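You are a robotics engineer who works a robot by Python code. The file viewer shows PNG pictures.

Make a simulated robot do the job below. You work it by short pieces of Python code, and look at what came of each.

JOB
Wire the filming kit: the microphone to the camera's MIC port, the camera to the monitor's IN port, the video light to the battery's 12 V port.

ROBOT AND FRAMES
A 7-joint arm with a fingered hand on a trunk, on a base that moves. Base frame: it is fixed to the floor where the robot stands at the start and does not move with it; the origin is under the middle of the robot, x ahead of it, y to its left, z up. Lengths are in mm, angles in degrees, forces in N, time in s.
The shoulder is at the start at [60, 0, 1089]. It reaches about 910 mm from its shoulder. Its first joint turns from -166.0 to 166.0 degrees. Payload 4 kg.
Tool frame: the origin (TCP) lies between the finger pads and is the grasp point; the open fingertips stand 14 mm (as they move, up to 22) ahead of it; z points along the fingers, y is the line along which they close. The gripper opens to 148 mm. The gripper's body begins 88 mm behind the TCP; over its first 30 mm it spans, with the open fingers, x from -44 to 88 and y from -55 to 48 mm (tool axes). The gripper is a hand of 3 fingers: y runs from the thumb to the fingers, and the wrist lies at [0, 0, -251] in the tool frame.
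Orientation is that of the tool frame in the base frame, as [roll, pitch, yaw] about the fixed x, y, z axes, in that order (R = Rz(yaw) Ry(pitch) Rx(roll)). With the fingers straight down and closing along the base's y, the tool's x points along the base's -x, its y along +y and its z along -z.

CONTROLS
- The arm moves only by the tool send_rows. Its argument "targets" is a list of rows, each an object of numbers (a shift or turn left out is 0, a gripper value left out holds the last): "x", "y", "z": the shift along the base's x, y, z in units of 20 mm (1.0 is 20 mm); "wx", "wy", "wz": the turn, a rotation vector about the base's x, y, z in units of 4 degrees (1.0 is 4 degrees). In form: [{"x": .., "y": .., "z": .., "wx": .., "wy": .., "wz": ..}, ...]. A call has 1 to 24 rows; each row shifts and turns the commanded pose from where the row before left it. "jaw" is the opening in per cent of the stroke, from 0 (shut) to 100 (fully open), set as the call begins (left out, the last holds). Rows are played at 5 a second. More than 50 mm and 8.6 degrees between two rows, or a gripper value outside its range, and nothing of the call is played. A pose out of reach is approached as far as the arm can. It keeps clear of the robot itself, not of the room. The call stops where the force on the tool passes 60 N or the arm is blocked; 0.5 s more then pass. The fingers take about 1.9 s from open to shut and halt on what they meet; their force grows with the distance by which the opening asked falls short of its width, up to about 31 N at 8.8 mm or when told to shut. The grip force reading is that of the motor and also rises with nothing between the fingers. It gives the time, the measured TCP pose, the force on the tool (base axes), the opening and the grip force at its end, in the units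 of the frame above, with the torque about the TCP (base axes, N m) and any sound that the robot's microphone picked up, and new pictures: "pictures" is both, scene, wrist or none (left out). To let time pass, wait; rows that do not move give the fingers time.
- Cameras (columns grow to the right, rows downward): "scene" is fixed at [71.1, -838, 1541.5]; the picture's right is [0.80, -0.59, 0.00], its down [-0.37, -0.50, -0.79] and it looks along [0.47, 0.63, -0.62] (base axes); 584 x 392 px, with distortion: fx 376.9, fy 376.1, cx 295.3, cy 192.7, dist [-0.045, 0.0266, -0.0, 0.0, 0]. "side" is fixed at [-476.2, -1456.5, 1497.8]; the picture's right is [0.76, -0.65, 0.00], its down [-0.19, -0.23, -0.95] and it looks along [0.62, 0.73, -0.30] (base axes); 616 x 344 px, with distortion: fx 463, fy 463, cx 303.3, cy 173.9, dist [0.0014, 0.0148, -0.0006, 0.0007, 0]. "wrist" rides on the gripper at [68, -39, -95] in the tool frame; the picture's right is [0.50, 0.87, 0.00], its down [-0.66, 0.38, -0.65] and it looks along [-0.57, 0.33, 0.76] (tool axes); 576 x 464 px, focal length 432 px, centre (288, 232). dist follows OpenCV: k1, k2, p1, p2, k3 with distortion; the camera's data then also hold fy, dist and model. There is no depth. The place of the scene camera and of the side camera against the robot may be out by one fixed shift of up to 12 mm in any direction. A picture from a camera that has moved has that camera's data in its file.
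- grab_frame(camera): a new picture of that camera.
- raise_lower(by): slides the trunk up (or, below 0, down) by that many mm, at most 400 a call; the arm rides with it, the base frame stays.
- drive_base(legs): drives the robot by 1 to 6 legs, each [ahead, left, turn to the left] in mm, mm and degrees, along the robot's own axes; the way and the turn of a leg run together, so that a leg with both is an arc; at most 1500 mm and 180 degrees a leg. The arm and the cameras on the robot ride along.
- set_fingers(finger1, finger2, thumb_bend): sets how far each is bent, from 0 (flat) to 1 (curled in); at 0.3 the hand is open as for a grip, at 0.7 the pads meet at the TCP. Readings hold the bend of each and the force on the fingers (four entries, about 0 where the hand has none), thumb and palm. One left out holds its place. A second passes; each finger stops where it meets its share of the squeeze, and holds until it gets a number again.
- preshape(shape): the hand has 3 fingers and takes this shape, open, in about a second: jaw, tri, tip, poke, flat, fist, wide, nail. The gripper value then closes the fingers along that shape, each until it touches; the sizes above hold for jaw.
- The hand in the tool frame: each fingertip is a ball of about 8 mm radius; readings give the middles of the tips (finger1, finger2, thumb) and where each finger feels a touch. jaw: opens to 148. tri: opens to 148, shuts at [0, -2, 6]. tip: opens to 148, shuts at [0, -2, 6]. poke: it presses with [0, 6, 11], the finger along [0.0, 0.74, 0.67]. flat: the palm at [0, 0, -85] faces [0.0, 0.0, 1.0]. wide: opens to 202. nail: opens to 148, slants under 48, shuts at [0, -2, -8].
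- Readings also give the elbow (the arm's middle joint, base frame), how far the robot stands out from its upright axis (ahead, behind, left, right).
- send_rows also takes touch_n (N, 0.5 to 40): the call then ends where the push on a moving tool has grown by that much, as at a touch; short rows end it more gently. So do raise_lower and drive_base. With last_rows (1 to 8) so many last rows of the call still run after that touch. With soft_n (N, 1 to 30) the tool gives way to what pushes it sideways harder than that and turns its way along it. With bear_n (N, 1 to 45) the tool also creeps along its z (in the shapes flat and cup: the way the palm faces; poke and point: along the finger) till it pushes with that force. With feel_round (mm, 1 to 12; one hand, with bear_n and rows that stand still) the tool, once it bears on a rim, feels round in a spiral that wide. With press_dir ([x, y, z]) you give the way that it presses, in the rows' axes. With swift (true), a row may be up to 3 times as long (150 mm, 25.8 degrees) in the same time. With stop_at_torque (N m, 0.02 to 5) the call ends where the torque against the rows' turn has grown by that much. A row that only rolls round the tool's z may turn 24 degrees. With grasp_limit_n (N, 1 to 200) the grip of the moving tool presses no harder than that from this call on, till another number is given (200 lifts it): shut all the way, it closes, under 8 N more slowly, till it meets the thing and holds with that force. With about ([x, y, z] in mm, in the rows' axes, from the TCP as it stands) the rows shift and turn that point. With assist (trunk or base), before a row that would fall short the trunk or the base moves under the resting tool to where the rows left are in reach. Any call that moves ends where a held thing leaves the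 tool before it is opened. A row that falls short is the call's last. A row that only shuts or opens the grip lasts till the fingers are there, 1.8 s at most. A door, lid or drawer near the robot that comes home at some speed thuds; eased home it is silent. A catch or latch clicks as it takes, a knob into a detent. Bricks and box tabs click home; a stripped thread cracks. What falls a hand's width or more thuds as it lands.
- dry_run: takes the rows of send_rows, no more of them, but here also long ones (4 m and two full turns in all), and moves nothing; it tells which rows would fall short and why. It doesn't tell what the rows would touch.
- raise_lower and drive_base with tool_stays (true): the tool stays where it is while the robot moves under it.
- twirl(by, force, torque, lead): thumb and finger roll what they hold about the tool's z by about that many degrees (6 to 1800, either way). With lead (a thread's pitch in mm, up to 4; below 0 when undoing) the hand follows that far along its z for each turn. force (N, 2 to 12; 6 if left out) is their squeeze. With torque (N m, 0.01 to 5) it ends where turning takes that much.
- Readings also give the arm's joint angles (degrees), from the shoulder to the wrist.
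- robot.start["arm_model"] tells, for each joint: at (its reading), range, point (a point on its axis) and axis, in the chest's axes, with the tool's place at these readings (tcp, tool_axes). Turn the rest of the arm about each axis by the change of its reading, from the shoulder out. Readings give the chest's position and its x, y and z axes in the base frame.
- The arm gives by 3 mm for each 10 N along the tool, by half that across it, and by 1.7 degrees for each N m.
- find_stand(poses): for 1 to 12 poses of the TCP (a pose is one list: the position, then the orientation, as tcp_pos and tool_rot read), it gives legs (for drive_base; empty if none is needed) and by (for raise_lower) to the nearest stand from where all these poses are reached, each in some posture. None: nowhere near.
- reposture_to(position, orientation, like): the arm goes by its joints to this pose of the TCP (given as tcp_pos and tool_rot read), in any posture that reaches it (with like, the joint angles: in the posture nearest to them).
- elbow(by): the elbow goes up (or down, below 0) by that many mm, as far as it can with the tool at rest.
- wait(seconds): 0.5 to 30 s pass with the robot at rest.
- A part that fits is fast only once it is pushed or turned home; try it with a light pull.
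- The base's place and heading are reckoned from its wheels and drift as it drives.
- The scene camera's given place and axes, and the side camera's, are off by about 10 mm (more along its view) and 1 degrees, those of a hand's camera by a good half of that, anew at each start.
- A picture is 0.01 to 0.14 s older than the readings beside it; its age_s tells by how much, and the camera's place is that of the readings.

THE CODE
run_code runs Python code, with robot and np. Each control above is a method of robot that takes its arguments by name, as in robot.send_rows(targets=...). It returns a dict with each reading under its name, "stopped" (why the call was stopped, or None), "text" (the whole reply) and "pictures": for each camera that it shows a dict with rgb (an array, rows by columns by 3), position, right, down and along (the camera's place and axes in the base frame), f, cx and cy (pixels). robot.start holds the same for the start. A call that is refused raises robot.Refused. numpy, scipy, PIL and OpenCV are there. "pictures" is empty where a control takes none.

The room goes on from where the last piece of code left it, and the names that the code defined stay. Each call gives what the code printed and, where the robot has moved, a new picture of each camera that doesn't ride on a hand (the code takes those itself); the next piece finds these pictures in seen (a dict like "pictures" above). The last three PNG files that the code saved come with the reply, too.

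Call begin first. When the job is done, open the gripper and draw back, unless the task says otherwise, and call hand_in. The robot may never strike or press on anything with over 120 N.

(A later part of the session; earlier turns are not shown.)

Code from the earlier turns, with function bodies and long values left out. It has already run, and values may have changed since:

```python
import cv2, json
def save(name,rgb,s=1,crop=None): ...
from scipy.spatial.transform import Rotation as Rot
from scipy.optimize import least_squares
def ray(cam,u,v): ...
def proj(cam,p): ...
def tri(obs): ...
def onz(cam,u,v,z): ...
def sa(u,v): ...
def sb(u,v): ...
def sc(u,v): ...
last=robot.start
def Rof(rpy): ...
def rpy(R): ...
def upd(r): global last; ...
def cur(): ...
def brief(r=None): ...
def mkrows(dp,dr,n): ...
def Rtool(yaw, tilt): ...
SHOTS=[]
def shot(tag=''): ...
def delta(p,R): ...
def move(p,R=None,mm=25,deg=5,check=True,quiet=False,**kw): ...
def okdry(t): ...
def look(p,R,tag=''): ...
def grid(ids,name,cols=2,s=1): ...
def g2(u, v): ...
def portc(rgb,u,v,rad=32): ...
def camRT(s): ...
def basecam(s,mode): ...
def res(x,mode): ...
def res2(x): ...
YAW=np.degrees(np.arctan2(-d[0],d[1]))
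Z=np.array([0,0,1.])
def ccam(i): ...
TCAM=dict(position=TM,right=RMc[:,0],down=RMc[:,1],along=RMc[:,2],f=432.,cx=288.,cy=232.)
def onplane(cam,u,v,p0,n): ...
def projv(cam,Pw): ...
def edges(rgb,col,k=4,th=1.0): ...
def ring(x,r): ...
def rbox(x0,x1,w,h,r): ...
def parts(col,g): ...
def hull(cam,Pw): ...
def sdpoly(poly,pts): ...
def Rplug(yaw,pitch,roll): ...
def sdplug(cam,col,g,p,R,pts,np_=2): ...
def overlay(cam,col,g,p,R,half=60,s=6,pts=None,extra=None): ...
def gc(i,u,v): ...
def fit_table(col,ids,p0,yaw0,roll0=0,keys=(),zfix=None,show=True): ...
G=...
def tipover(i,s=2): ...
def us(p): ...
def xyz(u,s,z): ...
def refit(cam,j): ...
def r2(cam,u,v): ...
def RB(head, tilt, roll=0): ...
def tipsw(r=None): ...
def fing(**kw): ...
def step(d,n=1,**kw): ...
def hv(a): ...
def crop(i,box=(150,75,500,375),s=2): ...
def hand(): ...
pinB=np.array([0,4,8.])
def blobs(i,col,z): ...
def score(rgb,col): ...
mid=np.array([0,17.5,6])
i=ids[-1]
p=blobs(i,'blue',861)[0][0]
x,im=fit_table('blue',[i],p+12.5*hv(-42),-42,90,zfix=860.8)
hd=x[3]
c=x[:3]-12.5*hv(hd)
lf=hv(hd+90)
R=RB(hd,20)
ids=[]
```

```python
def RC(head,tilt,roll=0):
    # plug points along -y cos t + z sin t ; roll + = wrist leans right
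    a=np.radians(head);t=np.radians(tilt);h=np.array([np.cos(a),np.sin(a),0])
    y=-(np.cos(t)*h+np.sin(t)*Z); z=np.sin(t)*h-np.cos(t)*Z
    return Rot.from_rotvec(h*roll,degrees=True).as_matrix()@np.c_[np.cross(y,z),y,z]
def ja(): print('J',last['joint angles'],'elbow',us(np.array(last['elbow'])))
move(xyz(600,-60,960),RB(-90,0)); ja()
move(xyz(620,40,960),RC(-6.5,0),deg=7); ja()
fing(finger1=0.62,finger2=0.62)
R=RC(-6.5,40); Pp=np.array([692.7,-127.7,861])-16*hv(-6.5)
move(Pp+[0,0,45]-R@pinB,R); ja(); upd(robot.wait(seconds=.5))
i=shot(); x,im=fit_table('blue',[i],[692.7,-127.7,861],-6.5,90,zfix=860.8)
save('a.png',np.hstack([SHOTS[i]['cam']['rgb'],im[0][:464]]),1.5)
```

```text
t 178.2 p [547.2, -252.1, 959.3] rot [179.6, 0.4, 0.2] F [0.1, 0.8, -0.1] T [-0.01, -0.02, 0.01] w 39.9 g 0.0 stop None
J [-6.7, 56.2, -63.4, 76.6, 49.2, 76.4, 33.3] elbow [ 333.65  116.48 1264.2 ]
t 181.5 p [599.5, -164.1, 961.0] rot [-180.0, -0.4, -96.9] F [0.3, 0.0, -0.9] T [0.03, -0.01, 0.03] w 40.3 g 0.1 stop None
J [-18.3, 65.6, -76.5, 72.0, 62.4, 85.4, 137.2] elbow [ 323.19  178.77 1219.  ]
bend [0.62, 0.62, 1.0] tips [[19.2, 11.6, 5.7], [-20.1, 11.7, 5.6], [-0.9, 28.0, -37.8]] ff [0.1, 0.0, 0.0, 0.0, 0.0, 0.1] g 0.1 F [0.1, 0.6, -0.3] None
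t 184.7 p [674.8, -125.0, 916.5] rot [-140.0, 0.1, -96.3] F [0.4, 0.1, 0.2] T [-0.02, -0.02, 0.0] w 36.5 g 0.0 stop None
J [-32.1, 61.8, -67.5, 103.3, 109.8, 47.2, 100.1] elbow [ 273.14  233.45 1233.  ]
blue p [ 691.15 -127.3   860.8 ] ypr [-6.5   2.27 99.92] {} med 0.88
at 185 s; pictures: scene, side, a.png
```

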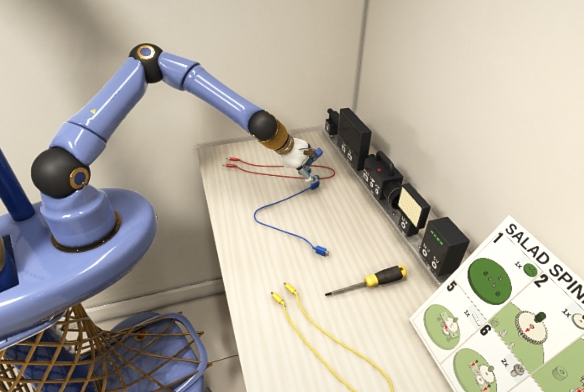

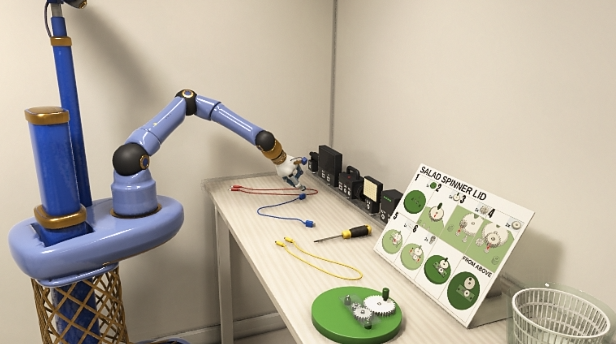

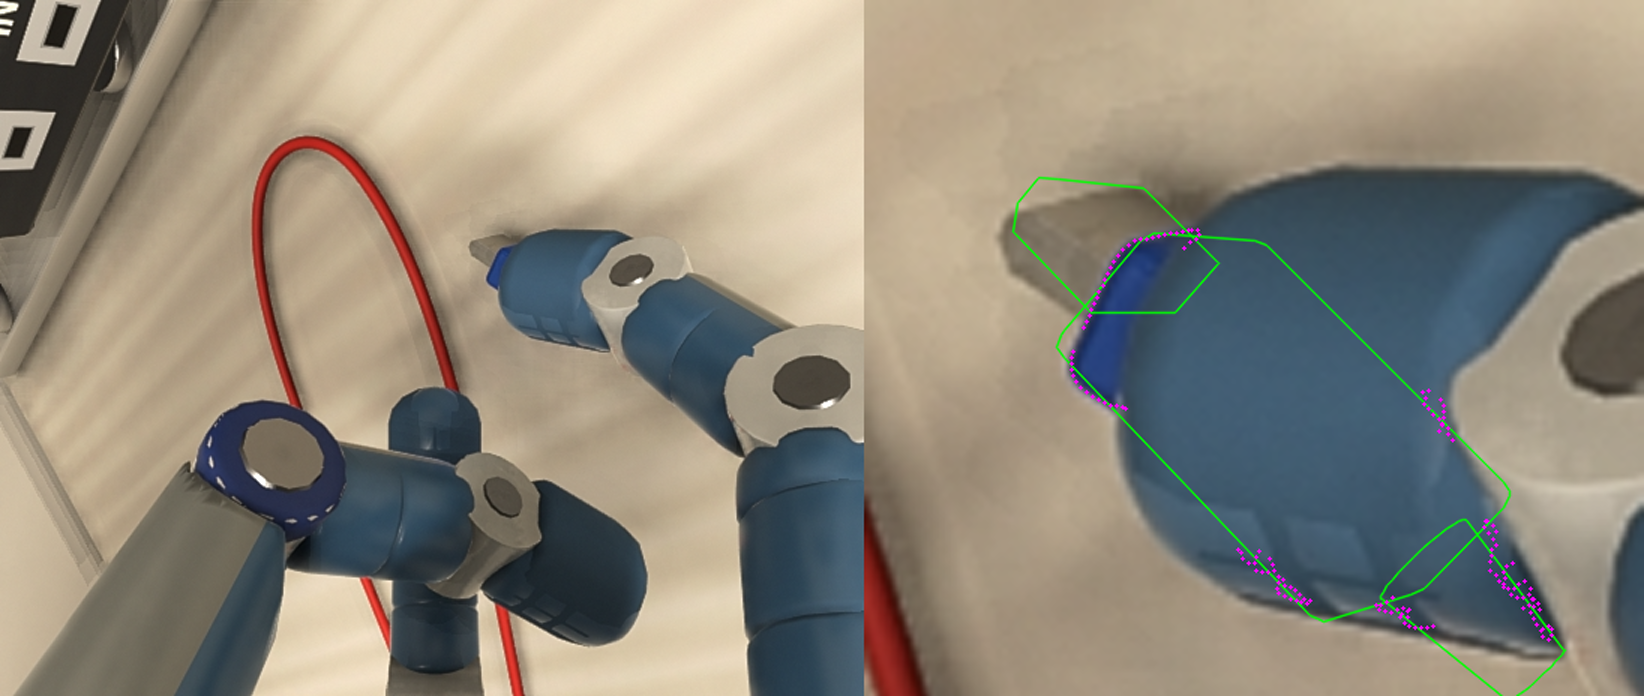

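```python
move(Pp+[0,0,8]-R@pinB,R,mm=8,touch_n=3)
fing(finger1=0.645,finger2=0.645)
step([0,0,-9],12,touch_n=2); print(tipsw()); i0=shot()
fing(finger1=0.7,finger2=0.7); upd(robot.wait(seconds=1)); hand(); i1=shot()
step([0,0,40],6); upd(robot.wait(seconds=1)); hand(); i2=shot()
save('a.png',np.hstack([crop(i,(150,75,450,350)) for i in (i0,i1,i2)]))
```

```text
t 187.1 p [674.4, -126.5, 876.3] rot [-140.1, -0.3, -96.3] F [-0.4, -0.1, 0.5] T [0.01, -0.01, -0.01] w 36.5 g 0.0 stop None
bend [0.64, 0.64, 1.0] tips [[16.2, 9.5, 5.8], [-17.6, 10.7, 5.5], [-0.9, 28.0, -37.8]] ff [0.0, 0.0, 0.0, 0.0, 0.0, 0.0] g 0.1 F [0.5, 0.0, -0.3] None
t 190.8 p [673.0, -125.2, 869.4] rot [-140.0, -0.3, -96.4] F [-1.0, -0.4, 2.7] T [0.02, -0.02, -0.02] w 35.9 g 1.8 stop stopped in row 11: the force on the tool changed by as much as was asked; the commanded pose now lies on the row's line, as far along as the tool got
[[ 667.52 -141.45  858.73]
 [ 671.92 -109.13  859.35]
 [ 627.65 -119.15  880.35]]
bend [0.66, 0.66, 1.0] tips [[12.1, 6.2, 7.1], [-10.8, 6.4, 7.8], [-0.9, 28.0, -37.8]] ff [3.1, 4.9, 0.1, 0.1, 0.0, 0.0] g 3.8 F [-1.0, 0.0, 2.4] None
tips [[12.1, 6.2, 7.1], [-10.8, 6.4, 7.8]] ff [3.1, 4.7] touch [[6.7, 6.6, 8.8], [-6.3, 6.3, 12.1], None]
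t 194.3 p [674.3, -125.5, 908.5] rot [-140.1, -0.4, -96.3] F [-0.6, -0.6, -0.5] T [-0.01, 0.02, 0.03] w 37.8 g 2.6 stop None
tips [[12.1, 6.2, 7.1], [-12.2, 6.9, 8.2]] ff [2.7, 2.7] touch [[5.6, 7.1, 8.3], [-5.3, 5.9, 8.4], None]
at 195 s; pictures: scene, side, a.png
```

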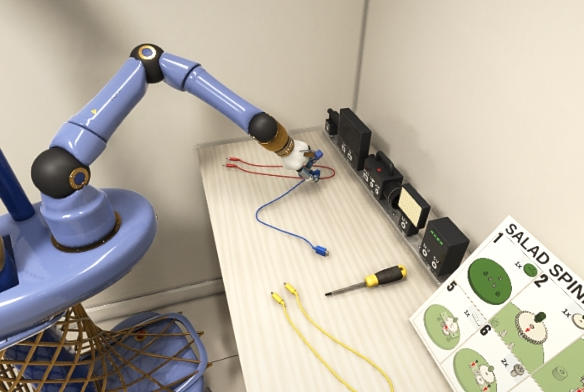

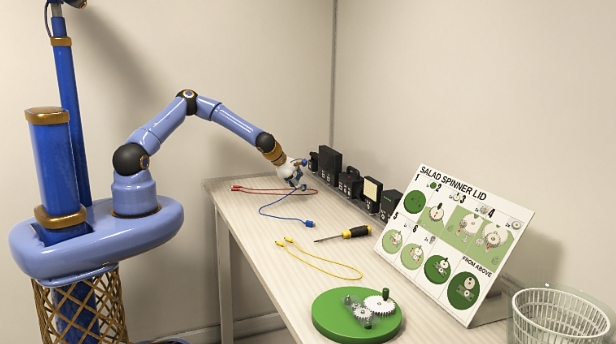

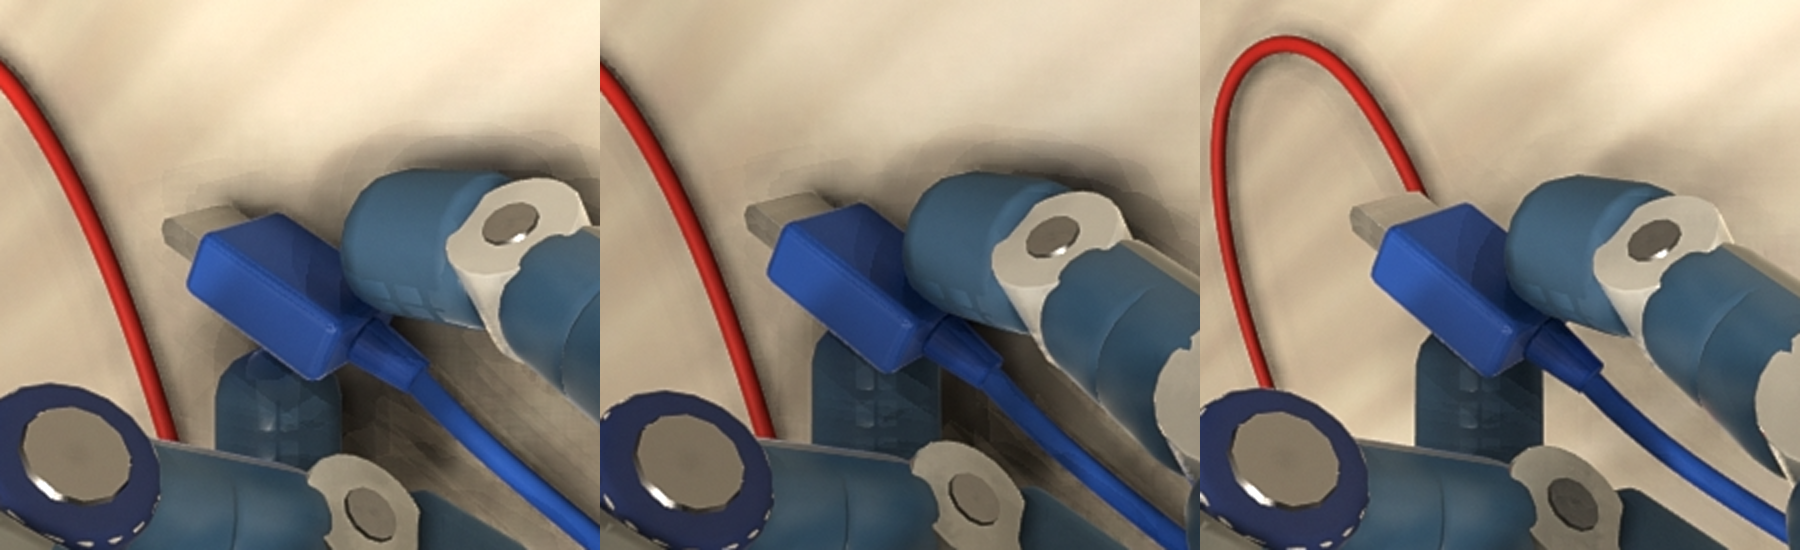

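```python
r=fing(finger1=0.7,finger2=0.7); print(r['text'][-700:]); upd(robot.wait(seconds=1)); hand(); i1=shot()
r=fing(finger1=0.7,finger2=0.7); upd(robot.wait(seconds=1)); hand(); i3=shot()
save('a.png',np.hstack([crop(i,(150,75,450,350)) for i in (i2,i1,i3)]))
```

```text
bend [0.67, 0.67, 1.0] tips [[11.3, 5.3, 7.7], [-11.8, 3.7, 6.9], [-0.9, 28.0, -37.8]] ff [4.4, 4.3, 0.1, 0.0, 0.0, 0.0] g 4.3 F [-0.6, 0.3, -0.2] None
3, -125.5, 908.4]
tool_rot: [-140.1, -0.4, -96.3]
ft_force: [-0.6, 0.3, -0.2]
mean force: [0.05, -0.16, -0.43]
ft_torque: [-0.01, 0.01, 0.0]
width: 37.6
grip_force: 4.3
shape: fingers
bend: [0.67, 0.67, 1.0]
finger forces: [4.4, 4.3, 0.1, 0.0, 0.0, 0.0]
fingertips: [[11.3, 5.3, 7.7], [-11.8, 3.7, 6.9], [-0.9, 28.0, -37.8]]
touch: [[4.3, 5.0, 6.6], [-6.3, 4.3, 8.3], -]
joint angles: [-31.5, 61.7, -66.1, 103.2, 110.0, 46.0, 99.2]
elbow: [337.8, 132.4, 1235.7]
trunk travel left (down, up): [-524.0, 66.0]
robot x, y, heading: [-0.1, 3.1, -0.0]
stands out: [690.0, 285.0, 314.0, 261.0]
chest position: [0.6, -0.2, 1089.3]
chest axes: [[1.0, 0.0, -0.0001], [0.0, 1.0, -0.0001], [0.0001, 0.0001, 1.0]]
tips [[11.3, 5.3, 7.7], [-11.8, 3.7, 6.9]] ff [4.4, 4.4] touch [[4.6, 4.9, 6.9], [-6.2, 3.5, 7.7], None]
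bend [0.67, 0.67, 1.0] tips [[10.7, 5.5, 7.6], [-9.9, 5.4, 7.4], [-0.9, 28.0, -37.8]] ff [13.8, 13.9, 0.0, 0.0, 0.0, 0.0] g 14.0 F [0.4, 0.8, 0.2] None
tips [[10.7, 5.5, 7.6], [-9.9, 5.4, 7.4]] ff [13.9, 13.9] touch [[5.7, 5.2, 7.1], [-4.8, 4.9, 8.0], None]
at 199 s; pictures: scene, side, a.png
```

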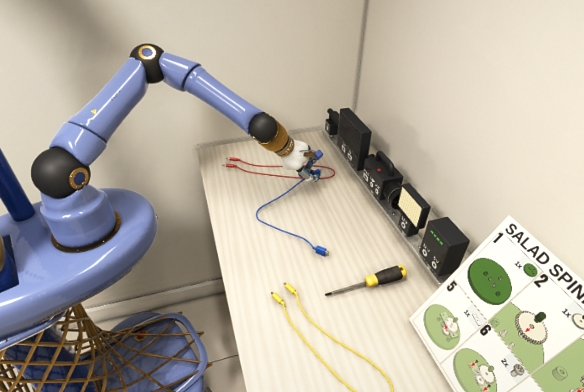

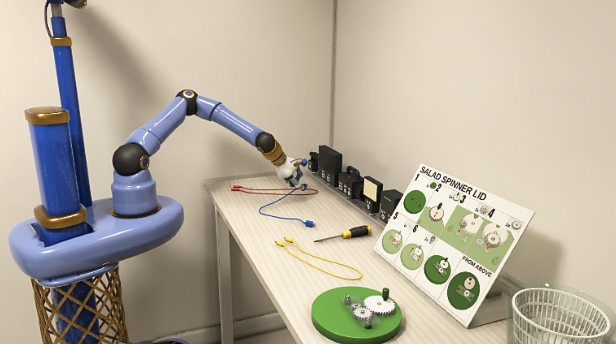

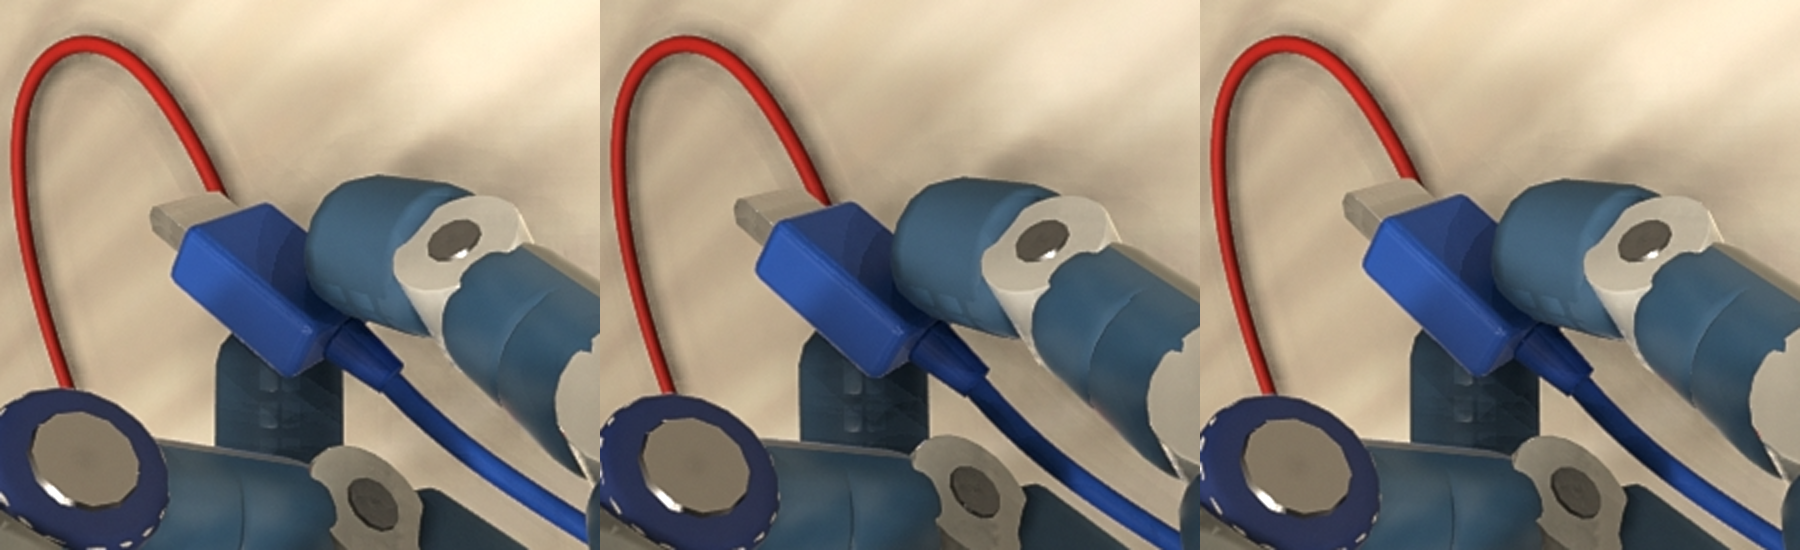

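```python
def score(rgb,col):
    f=cv2.GaussianBlur(rgb.astype(np.float32),(0,0),0.5); r,g,b=f[...,0],f[...,1],f[...,2]
    if col=='red': return (r-g)/(r+g+20)/0.28
    if col=='yel': return (np.minimum(r,g)-b)/(np.minimum(r,g)+b+20)/0.27
    if col=='blue': return np.minimum((b-r)/(b+r+20)/0.15+0.45,1+((b-g)-1.35*(g-r)+1)/10)
def fingermask(rgb):
    f=cv2.GaussianBlur(rgb.astype(np.float32),(0,0),0.8); r,g,b=f[...,0],f[...,1],f[...,2]
    m=((g-r>6)&(b-r>10)&((b-g)<1.25*(g-r))).astype(np.uint8)
    return cv2.morphologyEx(m,cv2.MORPH_OPEN,np.ones((4,4),np.uint8))
def refine_edges(rgb,e,col):
    # slide each edge point along the score's gradient to the half-way colour
    f=rgb.astype(np.float32); s=cv2.GaussianBlur(np.clip(score(rgb,col),0,2),(0,0),1.2)
    gx=cv2.Sobel(s,cv2.CV_32F,1,0);gy=cv2.Sobel(s,cv2.CV_32F,0,1)
    smp=lambda im,q:cv2.remap(im,q[...,0].astype(np.float32),q[...,1].astype(np.float32),cv2.INTER_LINEAR)
    n=-np.c_[smp(gx,e[:,None])[:,0],smp(gy,e[:,None])[:,0]]; n/=np.linalg.norm(n,axis=1)[:,None]+1e-9
    t=np.linspace(-2.5,2.5,21); prof=smp(f,e[:,None]+t[None,:,None]*n[:,None])
    a=prof[:,:2].mean(1);b=prof[:,-2:].mean(1);d=b-a
    w=((prof-a[:,None])*d[:,None]).sum(2)/((d*d).sum(1)[:,None]+1e-6)
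    t0=2.5-np.trapezoid(np.clip(w,-.2,1.2),t,axis=1)
    ok=(np.linalg.norm(d,axis=1)>35)&(np.abs(t0)<1.8)
    return (e+t0[:,None]*n)[ok]
def edges2(rgb,col,keepfinger=False):
    e=edges(rgb,col)
    e=e[(e[:,0]>4)&(e[:,0]<571)&(e[:,1]>4)&(e[:,1]<459)]
    if not keepfinger:
        fm=cv2.dilate(fingermask(rgb),np.ones((7,7),np.uint8))
        e=e[fm[np.round(e[:,1]).astype(int),np.round(e[:,0]).astype(int)]==0]
    return refine_edges(rgb,e,col)
def nominal(tilt,roll=90):
    # plug axes in the tool frame for the RC pinch
    return RC(0,tilt).T@Rplug(0,0,roll)
def fit_hand(i,col,p0,R0,sp=(2,2,2),sa=(4,4,4),thr=(8,4,2),keys=(),keepfinger=False,tips=(),nparts=2,verbose=True):
    cam=dict(TCAM,rgb=SHOTS[i]['cam']['rgb']); E=edges2(cam['rgb'],col,keepfinger); g=dict(G[col])
    x=np.r_[np.zeros(6),[g[k] for k in keys]]
    mk=lambda x:(p0+R0@x[:3],R0@Rot.from_rotvec(x[3:6],degrees=True).as_matrix())
    for th in thr:
        p,R=mk(x); g.update(zip(keys,x[6:]))
        sel=E[np.abs(sdplug(cam,col,g,p,R,E))<th]
        end=projv(cam,p+R@[-g['L']-g['bl'],0,0])[0]; sel=sel[np.linalg.norm(sel-end,axis=1)>14]
        def f(x):
            gg=dict(g);gg.update(zip(keys,x[6:]));p,R=mk(x)
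            r=sdplug(cam,col,gg,p,R,sel,nparts)
            r=np.sign(r)*np.sqrt(2*(np.sqrt(1+(r/.4)**2)-1))*.4
            ex=[(projv(cam,p+R@np.array(q))[0]-uv)/.5 for q,uv in tips]
            return np.concatenate([r/.9,x[:3]/sp,x[3:6]/sa]+ex)
        so=least_squares(f,x); x=so.x
    p,R=mk(x); g.update(zip(keys,x[6:])); C=np.linalg.inv(so.jac.T@so.jac)
    if verbose: print(col,'d',x[:3],'rot(roll,pitch,yaw)',x[3:6],x[6:],'sd',np.sqrt(np.diag(C)),'n',len(sel),'med',np.median(np.abs(sdplug(cam,col,g,p,R,sel))).round(2))
    return p,R,overlay(cam,col,g,p,R,half=85,s=5,pts=sel)
R0=nominal(40); p0=np.array([0,5,7.5])+R0@[19,0,0]
p,R,im=fit_hand(i3,'blue',p0,R0,thr=(14,8,4,2))
p,R,im2=fit_hand(i3,'blue',p,R,keys=('L','W','H','b0','b1'),sp=(.3,.3,.3))
print(p, R.T@(np.array([.4,5.2,7.5])-p))
save('a.png',np.hstack([im,im2]))
```

```text
blue d [-1.33  2.91  1.14] rot(roll,pitch,yaw) [-2.39  4.57  0.57] [] sd [0.36 0.77 0.55 0.82 0.51 0.6 ] n 131 med 0.12
blue d [ 0.05 -0.01  0.05] rot(roll,pitch,yaw) [-0.82 -0.54 -0.28] [22.4  19.85  9.84  4.54  2.82] sd [       0.14        0.23        0.17        1.41        0.91        1.04
 13388006.92        0.49        0.18  2300843.14  2300844.09] n 117 med 0.06
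[  1.19 -10.44  16.66] [-17.79  -2.85  -2.21]
at 199 s; pictures: a.png
```

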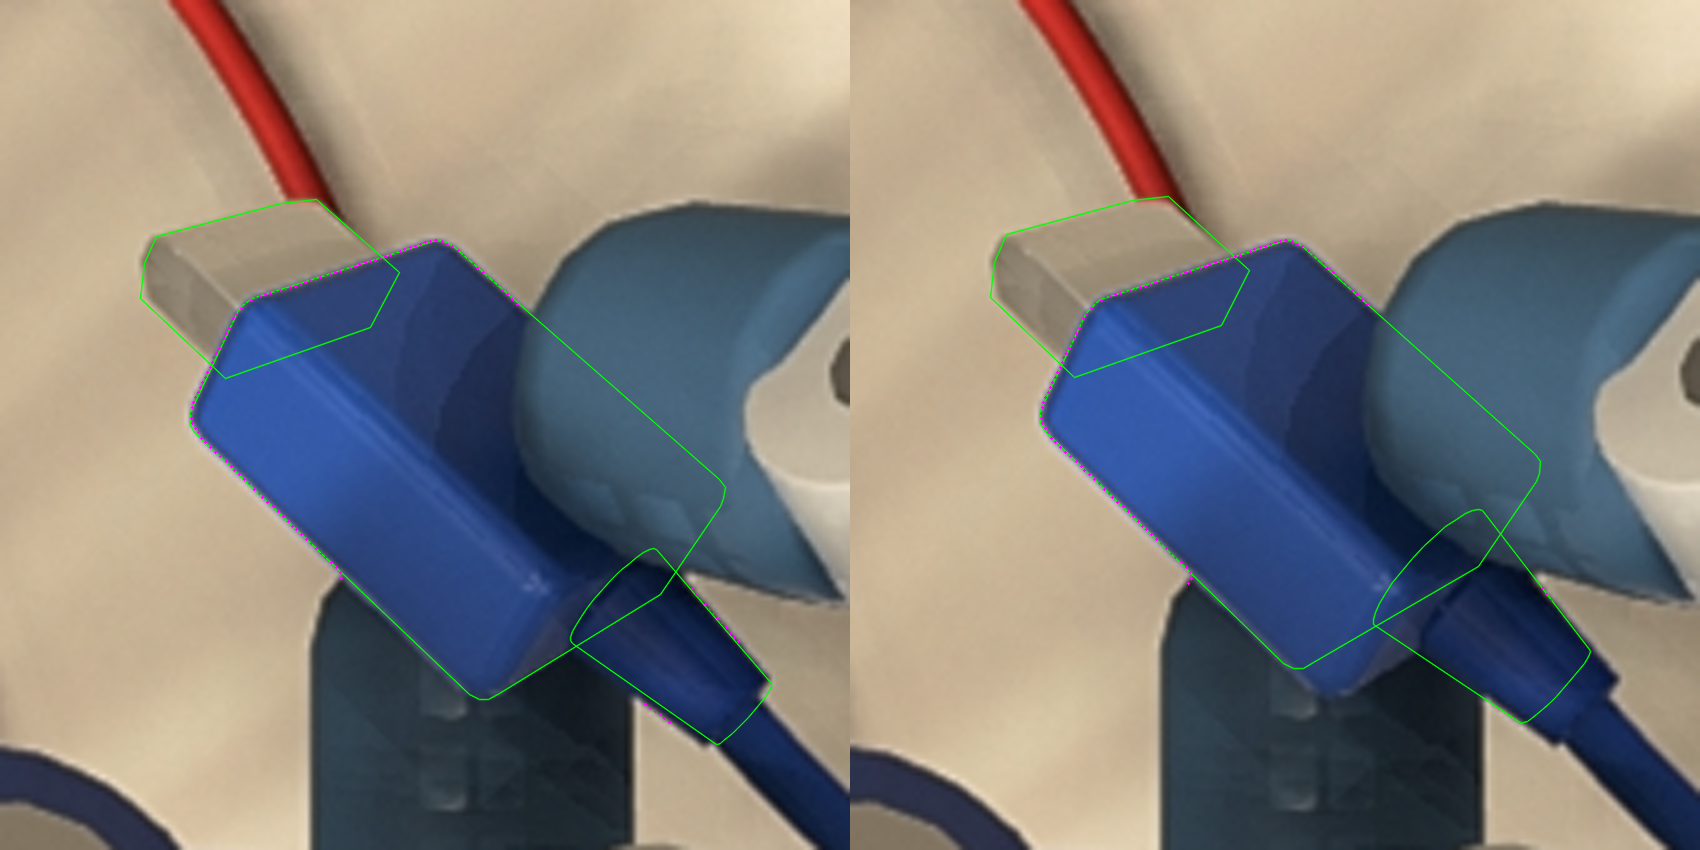

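```python
pinC=np.array([0,5,7.5])
def drypath(poses):
    p0,R0=cur(); rows=[]
    for p,R in poses:
        dp=p-p0; dr=Rot.from_matrix(R@R0.T).as_rotvec(degrees=True); rows+=mkrows(dp,dr,max(1,24//len(poses))); p0,R0=p,R
    t=robot.dry_run(targets=rows); print(t['text'].split('\nfingertips')[0]); return t
def PC(u,s,z,R,pin=None): return xyz(u,s,z)-R@(pinC if pin is None else pin),R
move(*PC(640,-50,930,RC(YAW,40)),mm=15); ja()
drypath([PC(640,-50,930,RC(YAW,40,-45)),PC(640,-50,930,RC(YAW,40,-90)),PC(640,-50,900,RC(YAW,40,-90))])
drypath([PC(640,-50,930,RC(YAW,40,-45)),PC(640,-50,930,RC(YAW,40,-90)),PC(806,46,900,RC(YAW,40,-90)),PC(806,165,900,RC(YAW,40,-90))])
```

```text
t 202.0 p [586.3, -256.5, 939.6] rot [-140.1, 0.2, -109.3] F [-0.1, -0.4, -0.2] T [-0.01, -0.02, -0.01] w 37.7 g 14.0 stop None
J [-23.0, 57.9, -72.5, 112.3, 109.3, 50.9, 95.7] elbow [ 293.42  185.96 1262.1 ]
every row is in reach
would fall short: row 20, 21, 22, 23, 24 (row 20: the arm is stretched; short by 17.0 mm and 0.0 degrees; no clear posture reaches the last pose from here; it does with the base 100.0 mm ahead and 0.0 to the left; it does with the tool turned by [0.0, 0.0, 30.0] degrees about the base axes; with assist the robot looks for a place from which the rows are in reach)
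at 202 s; pictures: scene, side
```

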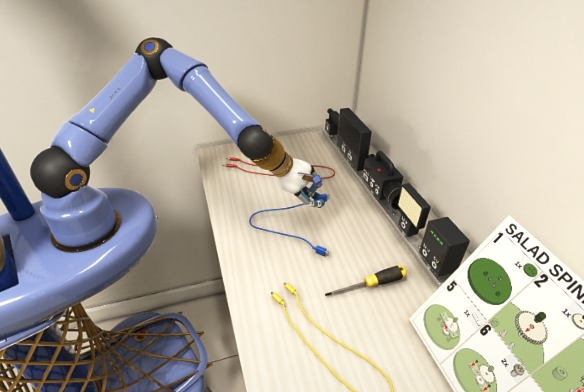

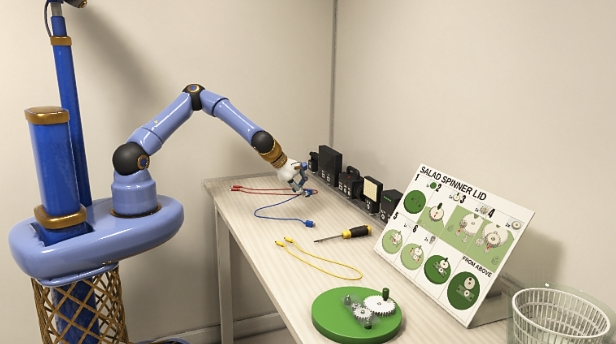

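```python
move(*PC(640,-50,950,RC(YAW,40,-45))); ja()
move(*PC(640,-50,950,RC(YAW,40,-90))); ja()
upd(robot.wait(seconds=.5)); i=shot(); hand()
sd=robot.grab_frame(camera='side')['pictures']['side']['rgb']; sc_=robot.grab_frame(camera='scene')['pictures']['scene']['rgb']
save('a.png',np.hstack([cv2.resize(sd[100:250,180:360],None,fx=5,fy=5,interpolation=cv2.INTER_CUBIC),cv2.resize(sc_[70:257,180:380],(802,750),interpolation=cv2.INTER_CUBIC)]))
save('b.png',SHOTS[i]['cam']['rgb'],1.5)
```

```text
t 204.5 p [590.6, -249.6, 957.4] rot [-140.0, -45.1, -108.9] F [-0.8, -0.2, -0.1] T [0.05, -0.01, 0.02] w 38.0 g 6.6 stop None
J [-44.3, 75.1, -80.3, 112.4, 96.2, 19.2, 103.2] elbow [ 235.87  296.76 1169.2 ]
t 206.8 p [591.1, -244.9, 951.5] rot [115.0, -89.8, -4.0] F [0.0, -0.2, -0.1] T [0.0, 0.02, -0.01] w 38.9 g 12.9 stop None
J [-52.8, 118.3, -90.0, 104.3, 46.5, 20.4, 159.8] elbow [182.   288.56 928.9 ]
tips [[12.3, 4.9, 6.7], [-8.7, 6.4, 7.3]] ff [13.1, 13.5] touch [[7.1, 5.3, 7.2], [-4.4, 4.9, 7.5], None]
at 207 s; pictures: scene, side, a.png, b.png
```

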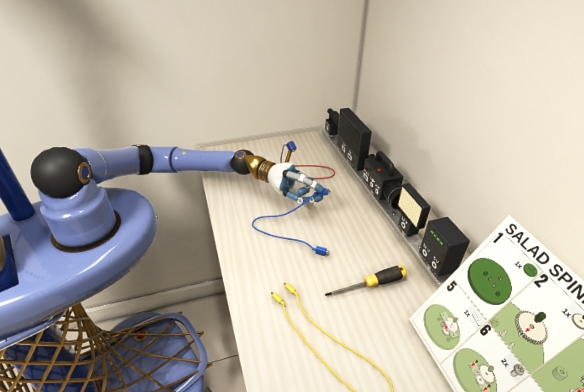

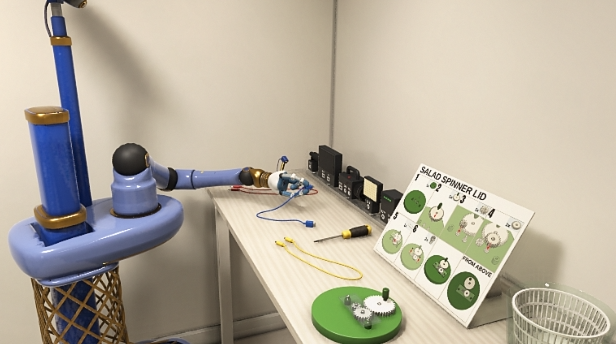

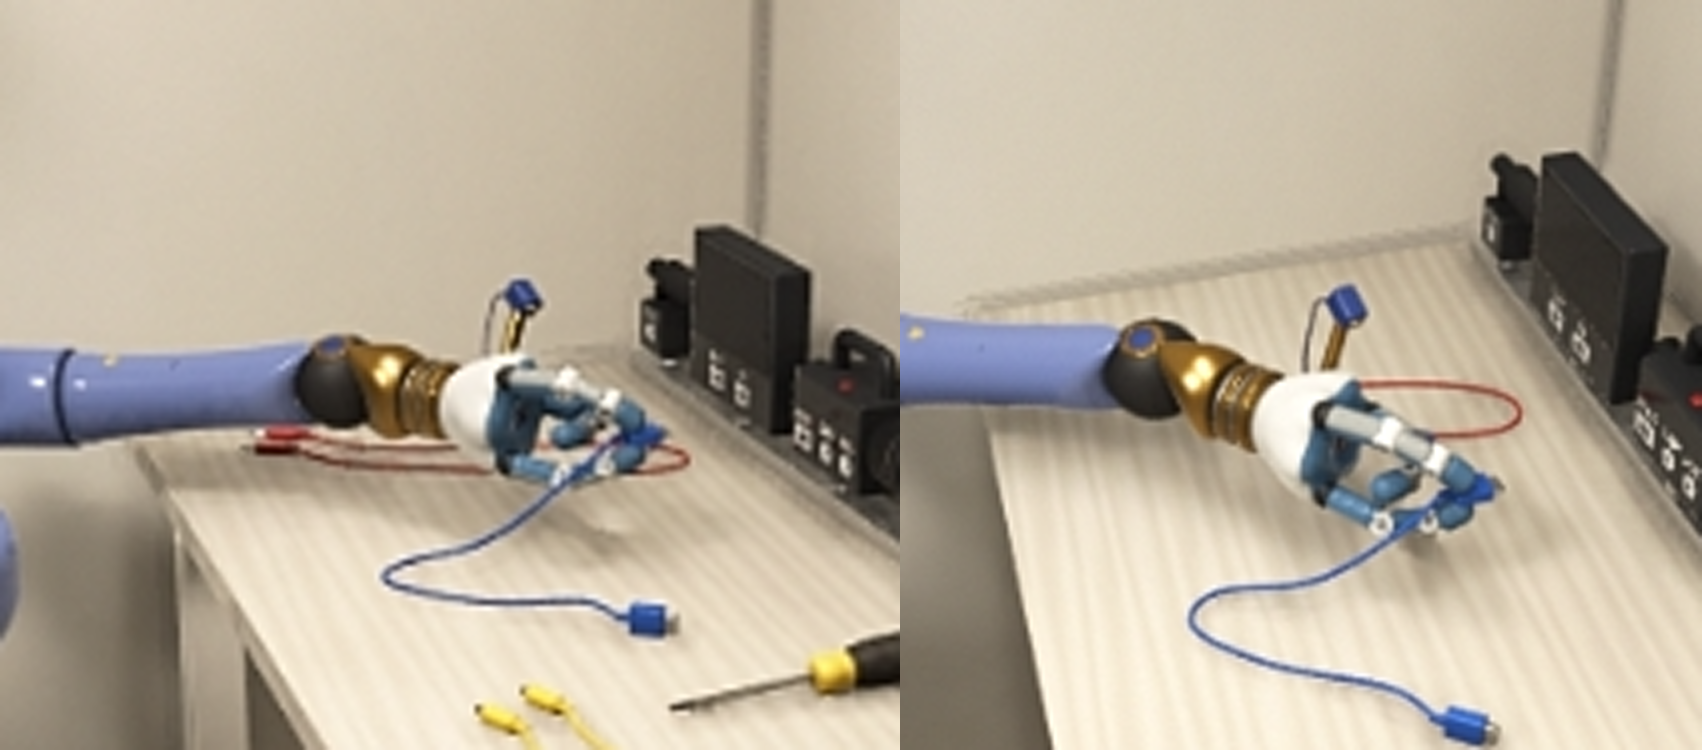

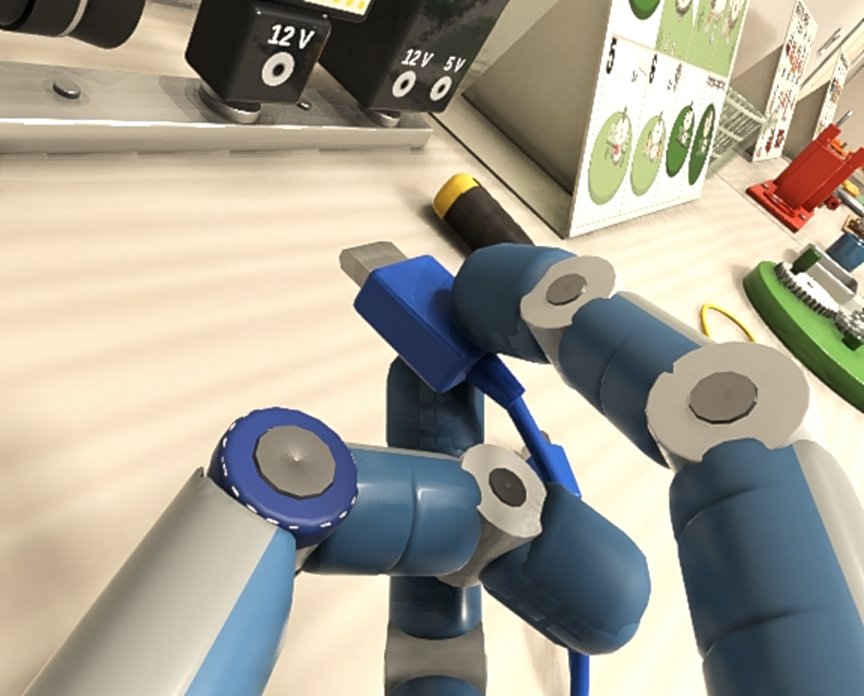

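```python
AM=robot.start['arm_model']; AT=np.array(AM['at']); AP=np.array(AM['point']); AX=np.array(AM['axis']); AX/=np.linalg.norm(AX,axis=1)[:,None]; RNG=np.array(AM['range'])
def fk(q,chest=None):
    cp,cR=chest if chest is not None else (np.array(last['chest position']),np.array(last['chest axes']).T)
    R=np.eye(3);t=np.zeros(3);pts=[]
    for j in range(7):
        pts.append(R@AP[j]+t)
        Rj=Rot.from_rotvec(AX[j]*(q[j]-AT[j]),degrees=True).as_matrix()
        t=t+R@(AP[j]-Rj@AP[j]); R=R@Rj
    return cR@(R@AM['tcp']+t)+cp, cR@R@np.array(AM['tool_axes']).T, np.array(pts)@cR.T+cp
p,R,pp=fk(last['joint angles']); print(p,last['tcp_pos'],Rot.from_matrix(R@cur()[1].T).magnitude()*57.3,pp[3],last['elbow'])
def ik(p,R,q0,j3,chest=None):
    def f(q):
        a,b,_=fk(q,chest); return np.r_[a-p,Rot.from_matrix(b@R.T).as_rotvec()*300,(q[2]-j3)*2]
    so=least_squares(f,q0); q=(so.x+180)%360-180; return q,np.linalg.norm(so.fun[:6])
def family(p,R,chest=None,j3s=(-60,-40,-20,0,20,40)):
    for j3 in j3s:
        q,e=ik(p,R,[0,60,j3,90,30,40,60],j3,chest)
        q2=q.copy();q2[4]+=180;q2[5]*=-1;q2[6]+=180;q2=(q2+180)%360-180
        print(j3,q.round(0),q2[4:].round(0),'err',round(e,1),'elbow',us(fk(q,chest)[2][3]).round(0))
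print('here');family(*cur())
print('VID');family(*PC(806,46,900,RC(YAW,40,-90)))
print('pick');family(*PC(620,-60,861,RC(YAW,40,0)))
print('mid');family(*PC(640,-50,950,RC(YAW,40,-45)))
```

```text
[ 592.25 -244.9   951.75] [591.2, -245.1, 951.5] 0.08056963164367988 [269.27 215.15 930.64] [266.1, 213.5, 928.9]
here
-60 [-43.  82. -60. 104. 109. -32.  73.] [ -71.   32. -107.] err 0.0 elbow [ 242.  304. 1118.]
-40 [-30.  67. -40. 104.  90. -53.  78.] [ -90.   53. -102.] err 0.0 elbow [ 285.  247. 1197.]
-20 [-15.  59. -20. 104.  78. -69.  76.] [-102.   69. -104.] err 0.0 elbow [ 319.  180. 1235.]
0 [  2.  56.   0. 104.  69. -83.  72.] [-111.   83. -108.] err 0.0 elbow [ 344.  111. 1246.]
20 [ 18.  59.  20. 104.  58. -96.  66.] [-122.   96. -114.] err 0.0 elbow [ 363.   40. 1235.]
40 [  33.   67.   40.  104.   44. -108.   55.] [-136.  108. -125.] err 0.0 elbow [ 374.  -34. 1197.]
VID
-60 [-15. 100. -60.  30. 143. -59.  27.] [ -37.   59. -153.] err 0.0 elbow [ 347.  180. 1015.]
-40 [-12.  96. -40.  30. 121. -63.  31.] [ -59.   63. -149.] err 0.0 elbow [ 355.  171. 1028.]
-20 [ -7.  93. -20.  30. 100. -69.  33.] [ -80.   69. -147.] err 0.0 elbow [ 363.  157. 1037.]
0 [ -2.  92.   0.  30.  80. -74.  33.] [-100.   74. -147.] err 0.0 elbow [ 370.  141. 1040.]
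20 [  3.  93.  20.  30.  60. -79.  32.] [-120.   79. -148.] err 0.0 elbow [ 375.  125. 1037.]
40 [  8.  96.  40.  30.  40. -83.  28.] [-140.   83. -152.] err 0.0 elbow [ 378.  109. 1028.]
pick
-60 [-16.  58. -60. 117. 122.  47.  79.] [ -58.  -47. -101.] err 0.0 elbow [ 318.  165. 1251.]
-40 [ -2.  45. -40. 117. 124.  32.  63.] [ -56.  -32. -117.] err 0.0 elbow [ 307.   92. 1307.]
-20 [ 14.  39. -20. 117. 132.  22.  46.] [ -48.  -22. -134.] err 0.0 elbow [ 296.   30. 1330.]
0 [ 30.  37.   0. 117. 151.  15.  20.] [ -29.  -15. -160.] err 0.0 elbow [ 286.  -25. 1336.]
20 [  47.   39.   20.  117. -172.   13.  -25.] [  8. -13. 155.] err 0.0 elbow [ 274.  -80. 1330.]
40 [ 63.  45.  40. 117.  42. -19. 112.] [-138.   19.  -68.] err 0.0 elbow [ 260. -142. 1307.]
mid
-60 [-36.  54. -60. 113.  81.  -4. 104.] [-99.   4. -76.] err 0.0 elbow [ 247.  234. 1272.]
-40 [-22.  42. -40. 113.  82. -20.  93.] [-98.  20. -87.] err 0.0 elbow [ 258.  166. 1321.]
-20 [ -7.  37. -20. 113.  79. -32.  88.] [-101.   32.  -92.] err 0.0 elbow [ 268.  109. 1340.]
0 [  9.  35.   0. 113.  75. -42.  85.] [-105.   42.  -95.] err 0.0 elbow [ 277.   58. 1346.]
20 [ 26.  37.  20. 113.  72. -51.  81.] [-108.   51.  -99.] err 0.0 elbow [ 285.    7. 1340.]
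40 [ 41.  42.  40. 113.  67. -62.  76.] [-113.   62. -104.] err 0.0 elbow [ 295.  -50. 1321.]
at 207 s; pictures: none, as the robot has not moved
```

```python
r=upd(robot.elbow(by=300)); brief(); ja(); hand(); print(r['text'][-300:])
```

```text
t 208.2 p [591.2, -245.1, 951.5] rot [136.2, -89.8, -25.0] F [0.6, 0.4, -0.9] T [-0.01, 0.03, -0.01] w 38.6 g 13.4 stop None
J [-52.7, 114.7, -87.2, 104.4, 35.9, 17.9, 168.0] elbow [185.97 297.01 946.7 ]
tips [[12.3, 4.9, 6.7], [-8.7, 6.4, 7.3]] ff [13.1, 13.2] touch [[7.5, 6.0, 6.7], [-3.7, 4.9, 6.7], None]
 946.7]
out of reach, approached as far as the arm can: row 1
trunk travel left (down, up): [-524.0, 66.0]
robot x, y, heading: [-0.1, 3.1, -0.0]
stands out: [614.0, 285.0, 314.0, 268.0]
chest position: [-0.2, 0.5, 1088.2]
chest axes: [[1.0, 0.0, -0.0001], [0.0, 1.0, -0.0001], [0.0001, 0.0001, 1.0]]
at 208 s; pictures: scene, side
```

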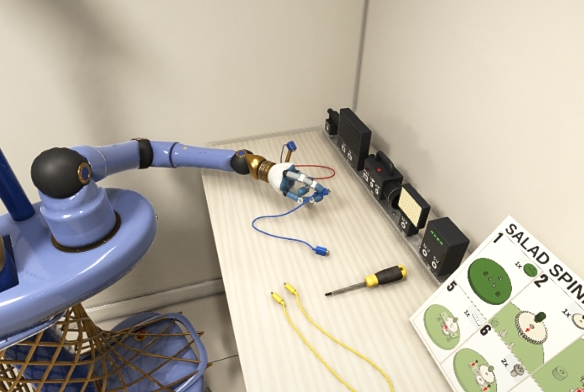

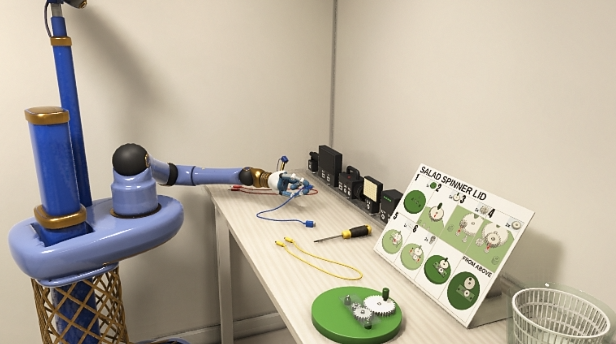

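```python
def jpath(q0,q1,n=8):
    for a in np.linspace(0,1,n+1):
        p,R,pp=fk(np.array(q0)*(1-a)+np.array(q1)*a); d=R@nominal(40)[:,0]
        print(round(a,2),'tcp',us(p).round(0),'wrist',us(pp[5]).round(0),'elbow',us(pp[3]).round(0),'plugdir',us(d).round(2))
p,R=PC(640,-50,980,RC(YAW,40,-70))
q,e=ik(p,R,[0,60,-30,100,80,-50,80],-30); print(q,e)
jpath(last['joint angles'],q)
```

```text
[-20.51  46.2  -30.   109.73  83.7  -47.05  78.81] 5.64424395300879e-13
0.0 tcp [638. -40. 950.] wrist [477. 152. 951.] elbow [187. 298. 946.] plugdir [ 1. -0. -0.]
0.12 tcp [645. -60. 910.] wrist [481. 126. 949.] elbow [212. 304. 989.] plugdir [ 0.99  0.03 -0.11]
0.25 tcp [649. -66. 881.] wrist [481. 108. 947.] elbow [ 235.  302. 1033.] plugdir [ 0.98  0.08 -0.16]
0.38 tcp [653. -63. 866.] wrist [480. 100. 947.] elbow [ 255.  294. 1079.] plugdir [ 0.98  0.13 -0.16]
0.5 tcp [657. -56. 866.] wrist [479.  99. 951.] elbow [ 271.  279. 1125.] plugdir [ 0.98  0.16 -0.13]
0.62 tcp [659. -48. 880.] wrist [478. 105. 963.] elbow [ 282.  259. 1171.] plugdir [ 0.98  0.16 -0.08]
0.75 tcp [658. -43. 906.] wrist [479. 115. 982.] elbow [ 286.  234. 1216.] plugdir [ 0.99  0.13 -0.04]
0.88 tcp [652. -41. 941.] wrist [ 479.  127. 1011.] elbow [ 283.  205. 1259.] plugdir [ 1.    0.07 -0.01]
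1.0 tcp [639. -42. 983.] wrist [ 478.  139. 1049.] elbow [ 272.  175. 1299.] plugdir [1. 0. 0.]
at 208 s; pictures: none, as the robot has not moved
```

```python
move(*PC(640,-50,965,RC(YAW,40,-45))); ja()
move(*PC(640,-50,965,RC(YAW,40,-20))); ja()
r=upd(robot.elbow(by=200)); ja(); hand()
for ro in (0,-20,-35,-45,-60,-90):
    print('roll',ro); family(*PC(640,-50,965,RC(YAW,40,ro)),j3s=(-50,-30,-10,10))
```

```text
t 210.4 p [590.4, -250.8, 970.4] rot [-139.8, -44.9, -109.4] F [-0.7, 0.2, -0.9] T [-0.01, 0.01, 0.0] w 38.7 g 12.8 stop None
J [-39.1, 57.0, -66.4, 112.3, 48.0, 1.7, 139.1] elbow [ 238.25  249.35 1258.3 ]
t 211.9 p [589.3, -251.3, 972.3] rot [-139.7, -20.0, -109.1] F [-0.4, 0.6, -1.5] T [-0.05, -0.02, -0.05] w 38.6 g 13.1 stop None
J [-10.0, 30.9, -36.1, 113.0, 44.3, 0.0, 132.1] elbow [ 240.83   95.17 1361.5 ]
J [-9.8, 30.8, -35.9, 113.0, 44.2, 0.1, 132.1] elbow [ 240.83   95.17 1361.5 ]
tips [[12.3, 4.9, 6.7], [-8.7, 6.4, 7.3]] ff [13.0, 13.2] touch [[7.7, 6.0, 6.9], [-4.3, 5.4, 7.0], None]
roll 0
-50 [-11.  35. -50. 111.  91.  29.  96.] [-89. -29. -84.] err 0.0 elbow [ 256.  101. 1350.]
-30 [  4.  29. -30. 111.  83.  18.  97.] [-97. -18. -83.] err 0.0 elbow [ 244.   51. 1368.]
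-10 [ 20.  26. -10. 111.  71.  10. 105.] [-109.  -10.  -75.] err 0.0 elbow [ 236.   10. 1375.]
10 [ 37.  26.  10. 111.  29.   5. 142.] [-151.   -5.  -38.] err 0.0 elbow [ 229.  -28. 1375.]
roll -20
-50 [-20.  36. -50. 113.  89.   8.  93.] [-91.  -8. -87.] err 0.0 elbow [ 243.  136. 1346.]
-30 [ -5.  29. -30. 113.  99.  -3.  75.] [ -81.    3. -105.] err 0.0 elbow [ 239.   82. 1366.]
-10 [ 11.  27. -10. 113.  89. -11.  80.] [ -91.   11. -100.] err 0.0 elbow [ 238.   39. 1373.]
10 [ 27.  27.  10. 113.  86. -19.  79.] [ -94.   19. -101.] err 0.0 elbow [ 238.   -1. 1373.]
roll -35
-50 [-26.  40. -50. 113.  91.  -6.  88.] [-89.   6. -92.] err 0.0 elbow [ 242.  167. 1330.]
-30 [-11.  33. -30. 113.  85. -18.  86.] [-95.  18. -94.] err 0.0 elbow [ 246.  110. 1354.]
-10 [  5.  30. -10. 113.  82. -27.  83.] [-98.  27. -97.] err 0.0 elbow [ 250.   63. 1362.]
10 [ 21.  30.  10. 113.  79. -35.  80.] [-101.   35. -100.] err 0.0 elbow [ 255.   19. 1362.]
roll -45
-50 [-29.  44. -50. 112.  91. -14.  87.] [-89.  14. -93.] err 0.0 elbow [ 245.  190. 1312.]
-30 [-15.  36. -30. 112.  84. -27.  85.] [-96.  27. -95.] err 0.0 elbow [ 254.  130. 1340.]
-10 [  1.  33. -10. 112.  80. -37.  82.] [-100.   37.  -98.] err 0.0 elbow [ 262.   80. 1350.]
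10 [ 17.  33.  10. 112.  76. -46.  79.] [-104.   46. -101.] err 0.0 elbow [ 270.   32. 1350.]
roll -60
-50 [-33.  52. -50. 111.  92. -25.  84.] [-88.  25. -96.] err 0.0 elbow [ 250.  225. 1275.]
-30 [-19.  43. -30. 111.  83. -39.  83.] [-97.  39. -97.] err 0.0 elbow [ 268.  161. 1312.]
-10 [ -3.  39. -10. 111.  78. -50.  80.] [-102.   50. -100.] err 0.0 elbow [ 283.  104. 1325.]
10 [ 13.  39.  10. 111.  73. -61.  77.] [-107.   61. -103.] err 0.0 elbow [ 296.   51. 1325.]
roll -90
-50 [-37.  71. -50. 105.  95. -44.  77.] [ -85.   44. -103.] err 0.0 elbow [ 263.  273. 1177.]
-30 [-22.  60. -30. 105.  83. -61.  77.] [ -97.   61. -103.] err 0.0 elbow [ 299.  208. 1231.]
-10 [ -6.  55. -10. 105.  73. -76.  73.] [-107.   76. -107.] err 0.0 elbow [ 326.  141. 1253.]
10 [ 10.  55.  10. 105.  64. -89.  68.] [-116.   89. -112.] err 0.0 elbow [ 347.   73. 1253.]
at 212 s; pictures: scene, side
```

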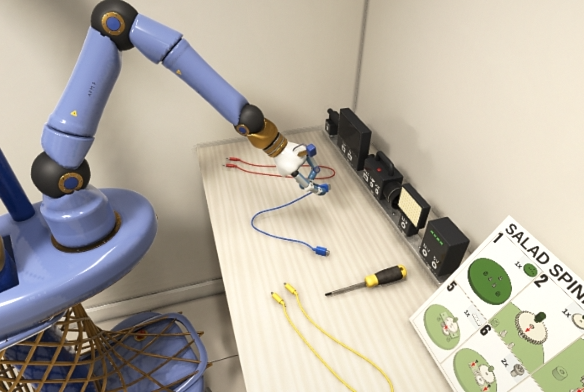

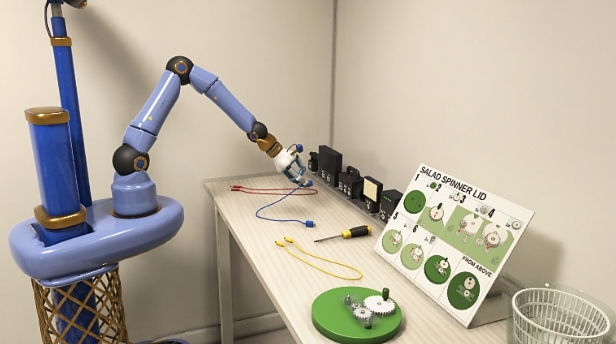

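```python
def repost(p,R,q0,j3,zmin=930,show=False):
    q,e=ik(p,R,q0,j3); assert e<1 and (q>RNG[:,0]).all() and (q<RNG[:,1]).all(),(q,e)
    qa=np.array(last['joint angles']); path=[fk(qa*(1-a)+q*a) for a in np.linspace(0,1,21)]
    T=np.array([us(x[0]) for x in path]); print('goal',q.round(0),'tcp box',T.min(0).round(0),T.max(0).round(0),'elbow s max',max(us(x[2][3])[1] for x in path).round(0))
    assert T[:,2].min()>zmin
    if show: return
    r=upd(robot.reposture_to(position=[float(a) for a in p],orientation=[float(a) for a in rpy(R)],like=[float(a) for a in q])); brief(); ja(); return r
repost(*PC(640,-50,965,RC(YAW,40,-55)),[-3,39,-10,111,78,-50,80],-10)
hand()
move(*PC(640,-50,935,RC(YAW,40,-90))); ja(); hand()
```

```text
goal [ -2.  37. -10. 111.  79. -46.  81.] tcp box [638. -47. 970.] [666. -35. 977.] elbow s max 98.0
Traceback (most recent call last):
  File "code37", line 9, in <module>
    repost(*PC(640,-50,965,RC(YAW,40,-55)),[-3,39,-10,111,78,-50,80],-10)
    ~~~~~~^^^^^^^^^^^^^^^^^^^^^^^^^^^^^^^^^^^^^^^^^^^^^^^^^^^^^^^^^^^^^^^
  File "code37", line 8, in repost
    r=upd(robot.reposture_to(position=[float(a) for a in p],orientation=[float(a) for a in rpy(R)],like=[float(a) for a in q])); brief(); ja(); return r
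          ~~~~~~~~~~~~~~~~~~^^^^^^^^^^^^^^^^^^^^^^^^^^^^^^^^^^^^^^^^^^^^^^^^^^^^^^^^^^^^^^^^^^^^^^^^^^^^^^^^^^^^^^^^^^^^^^^^^^
Refused: it found no way there; nothing moved
at 212 s; pictures: scene, side
```

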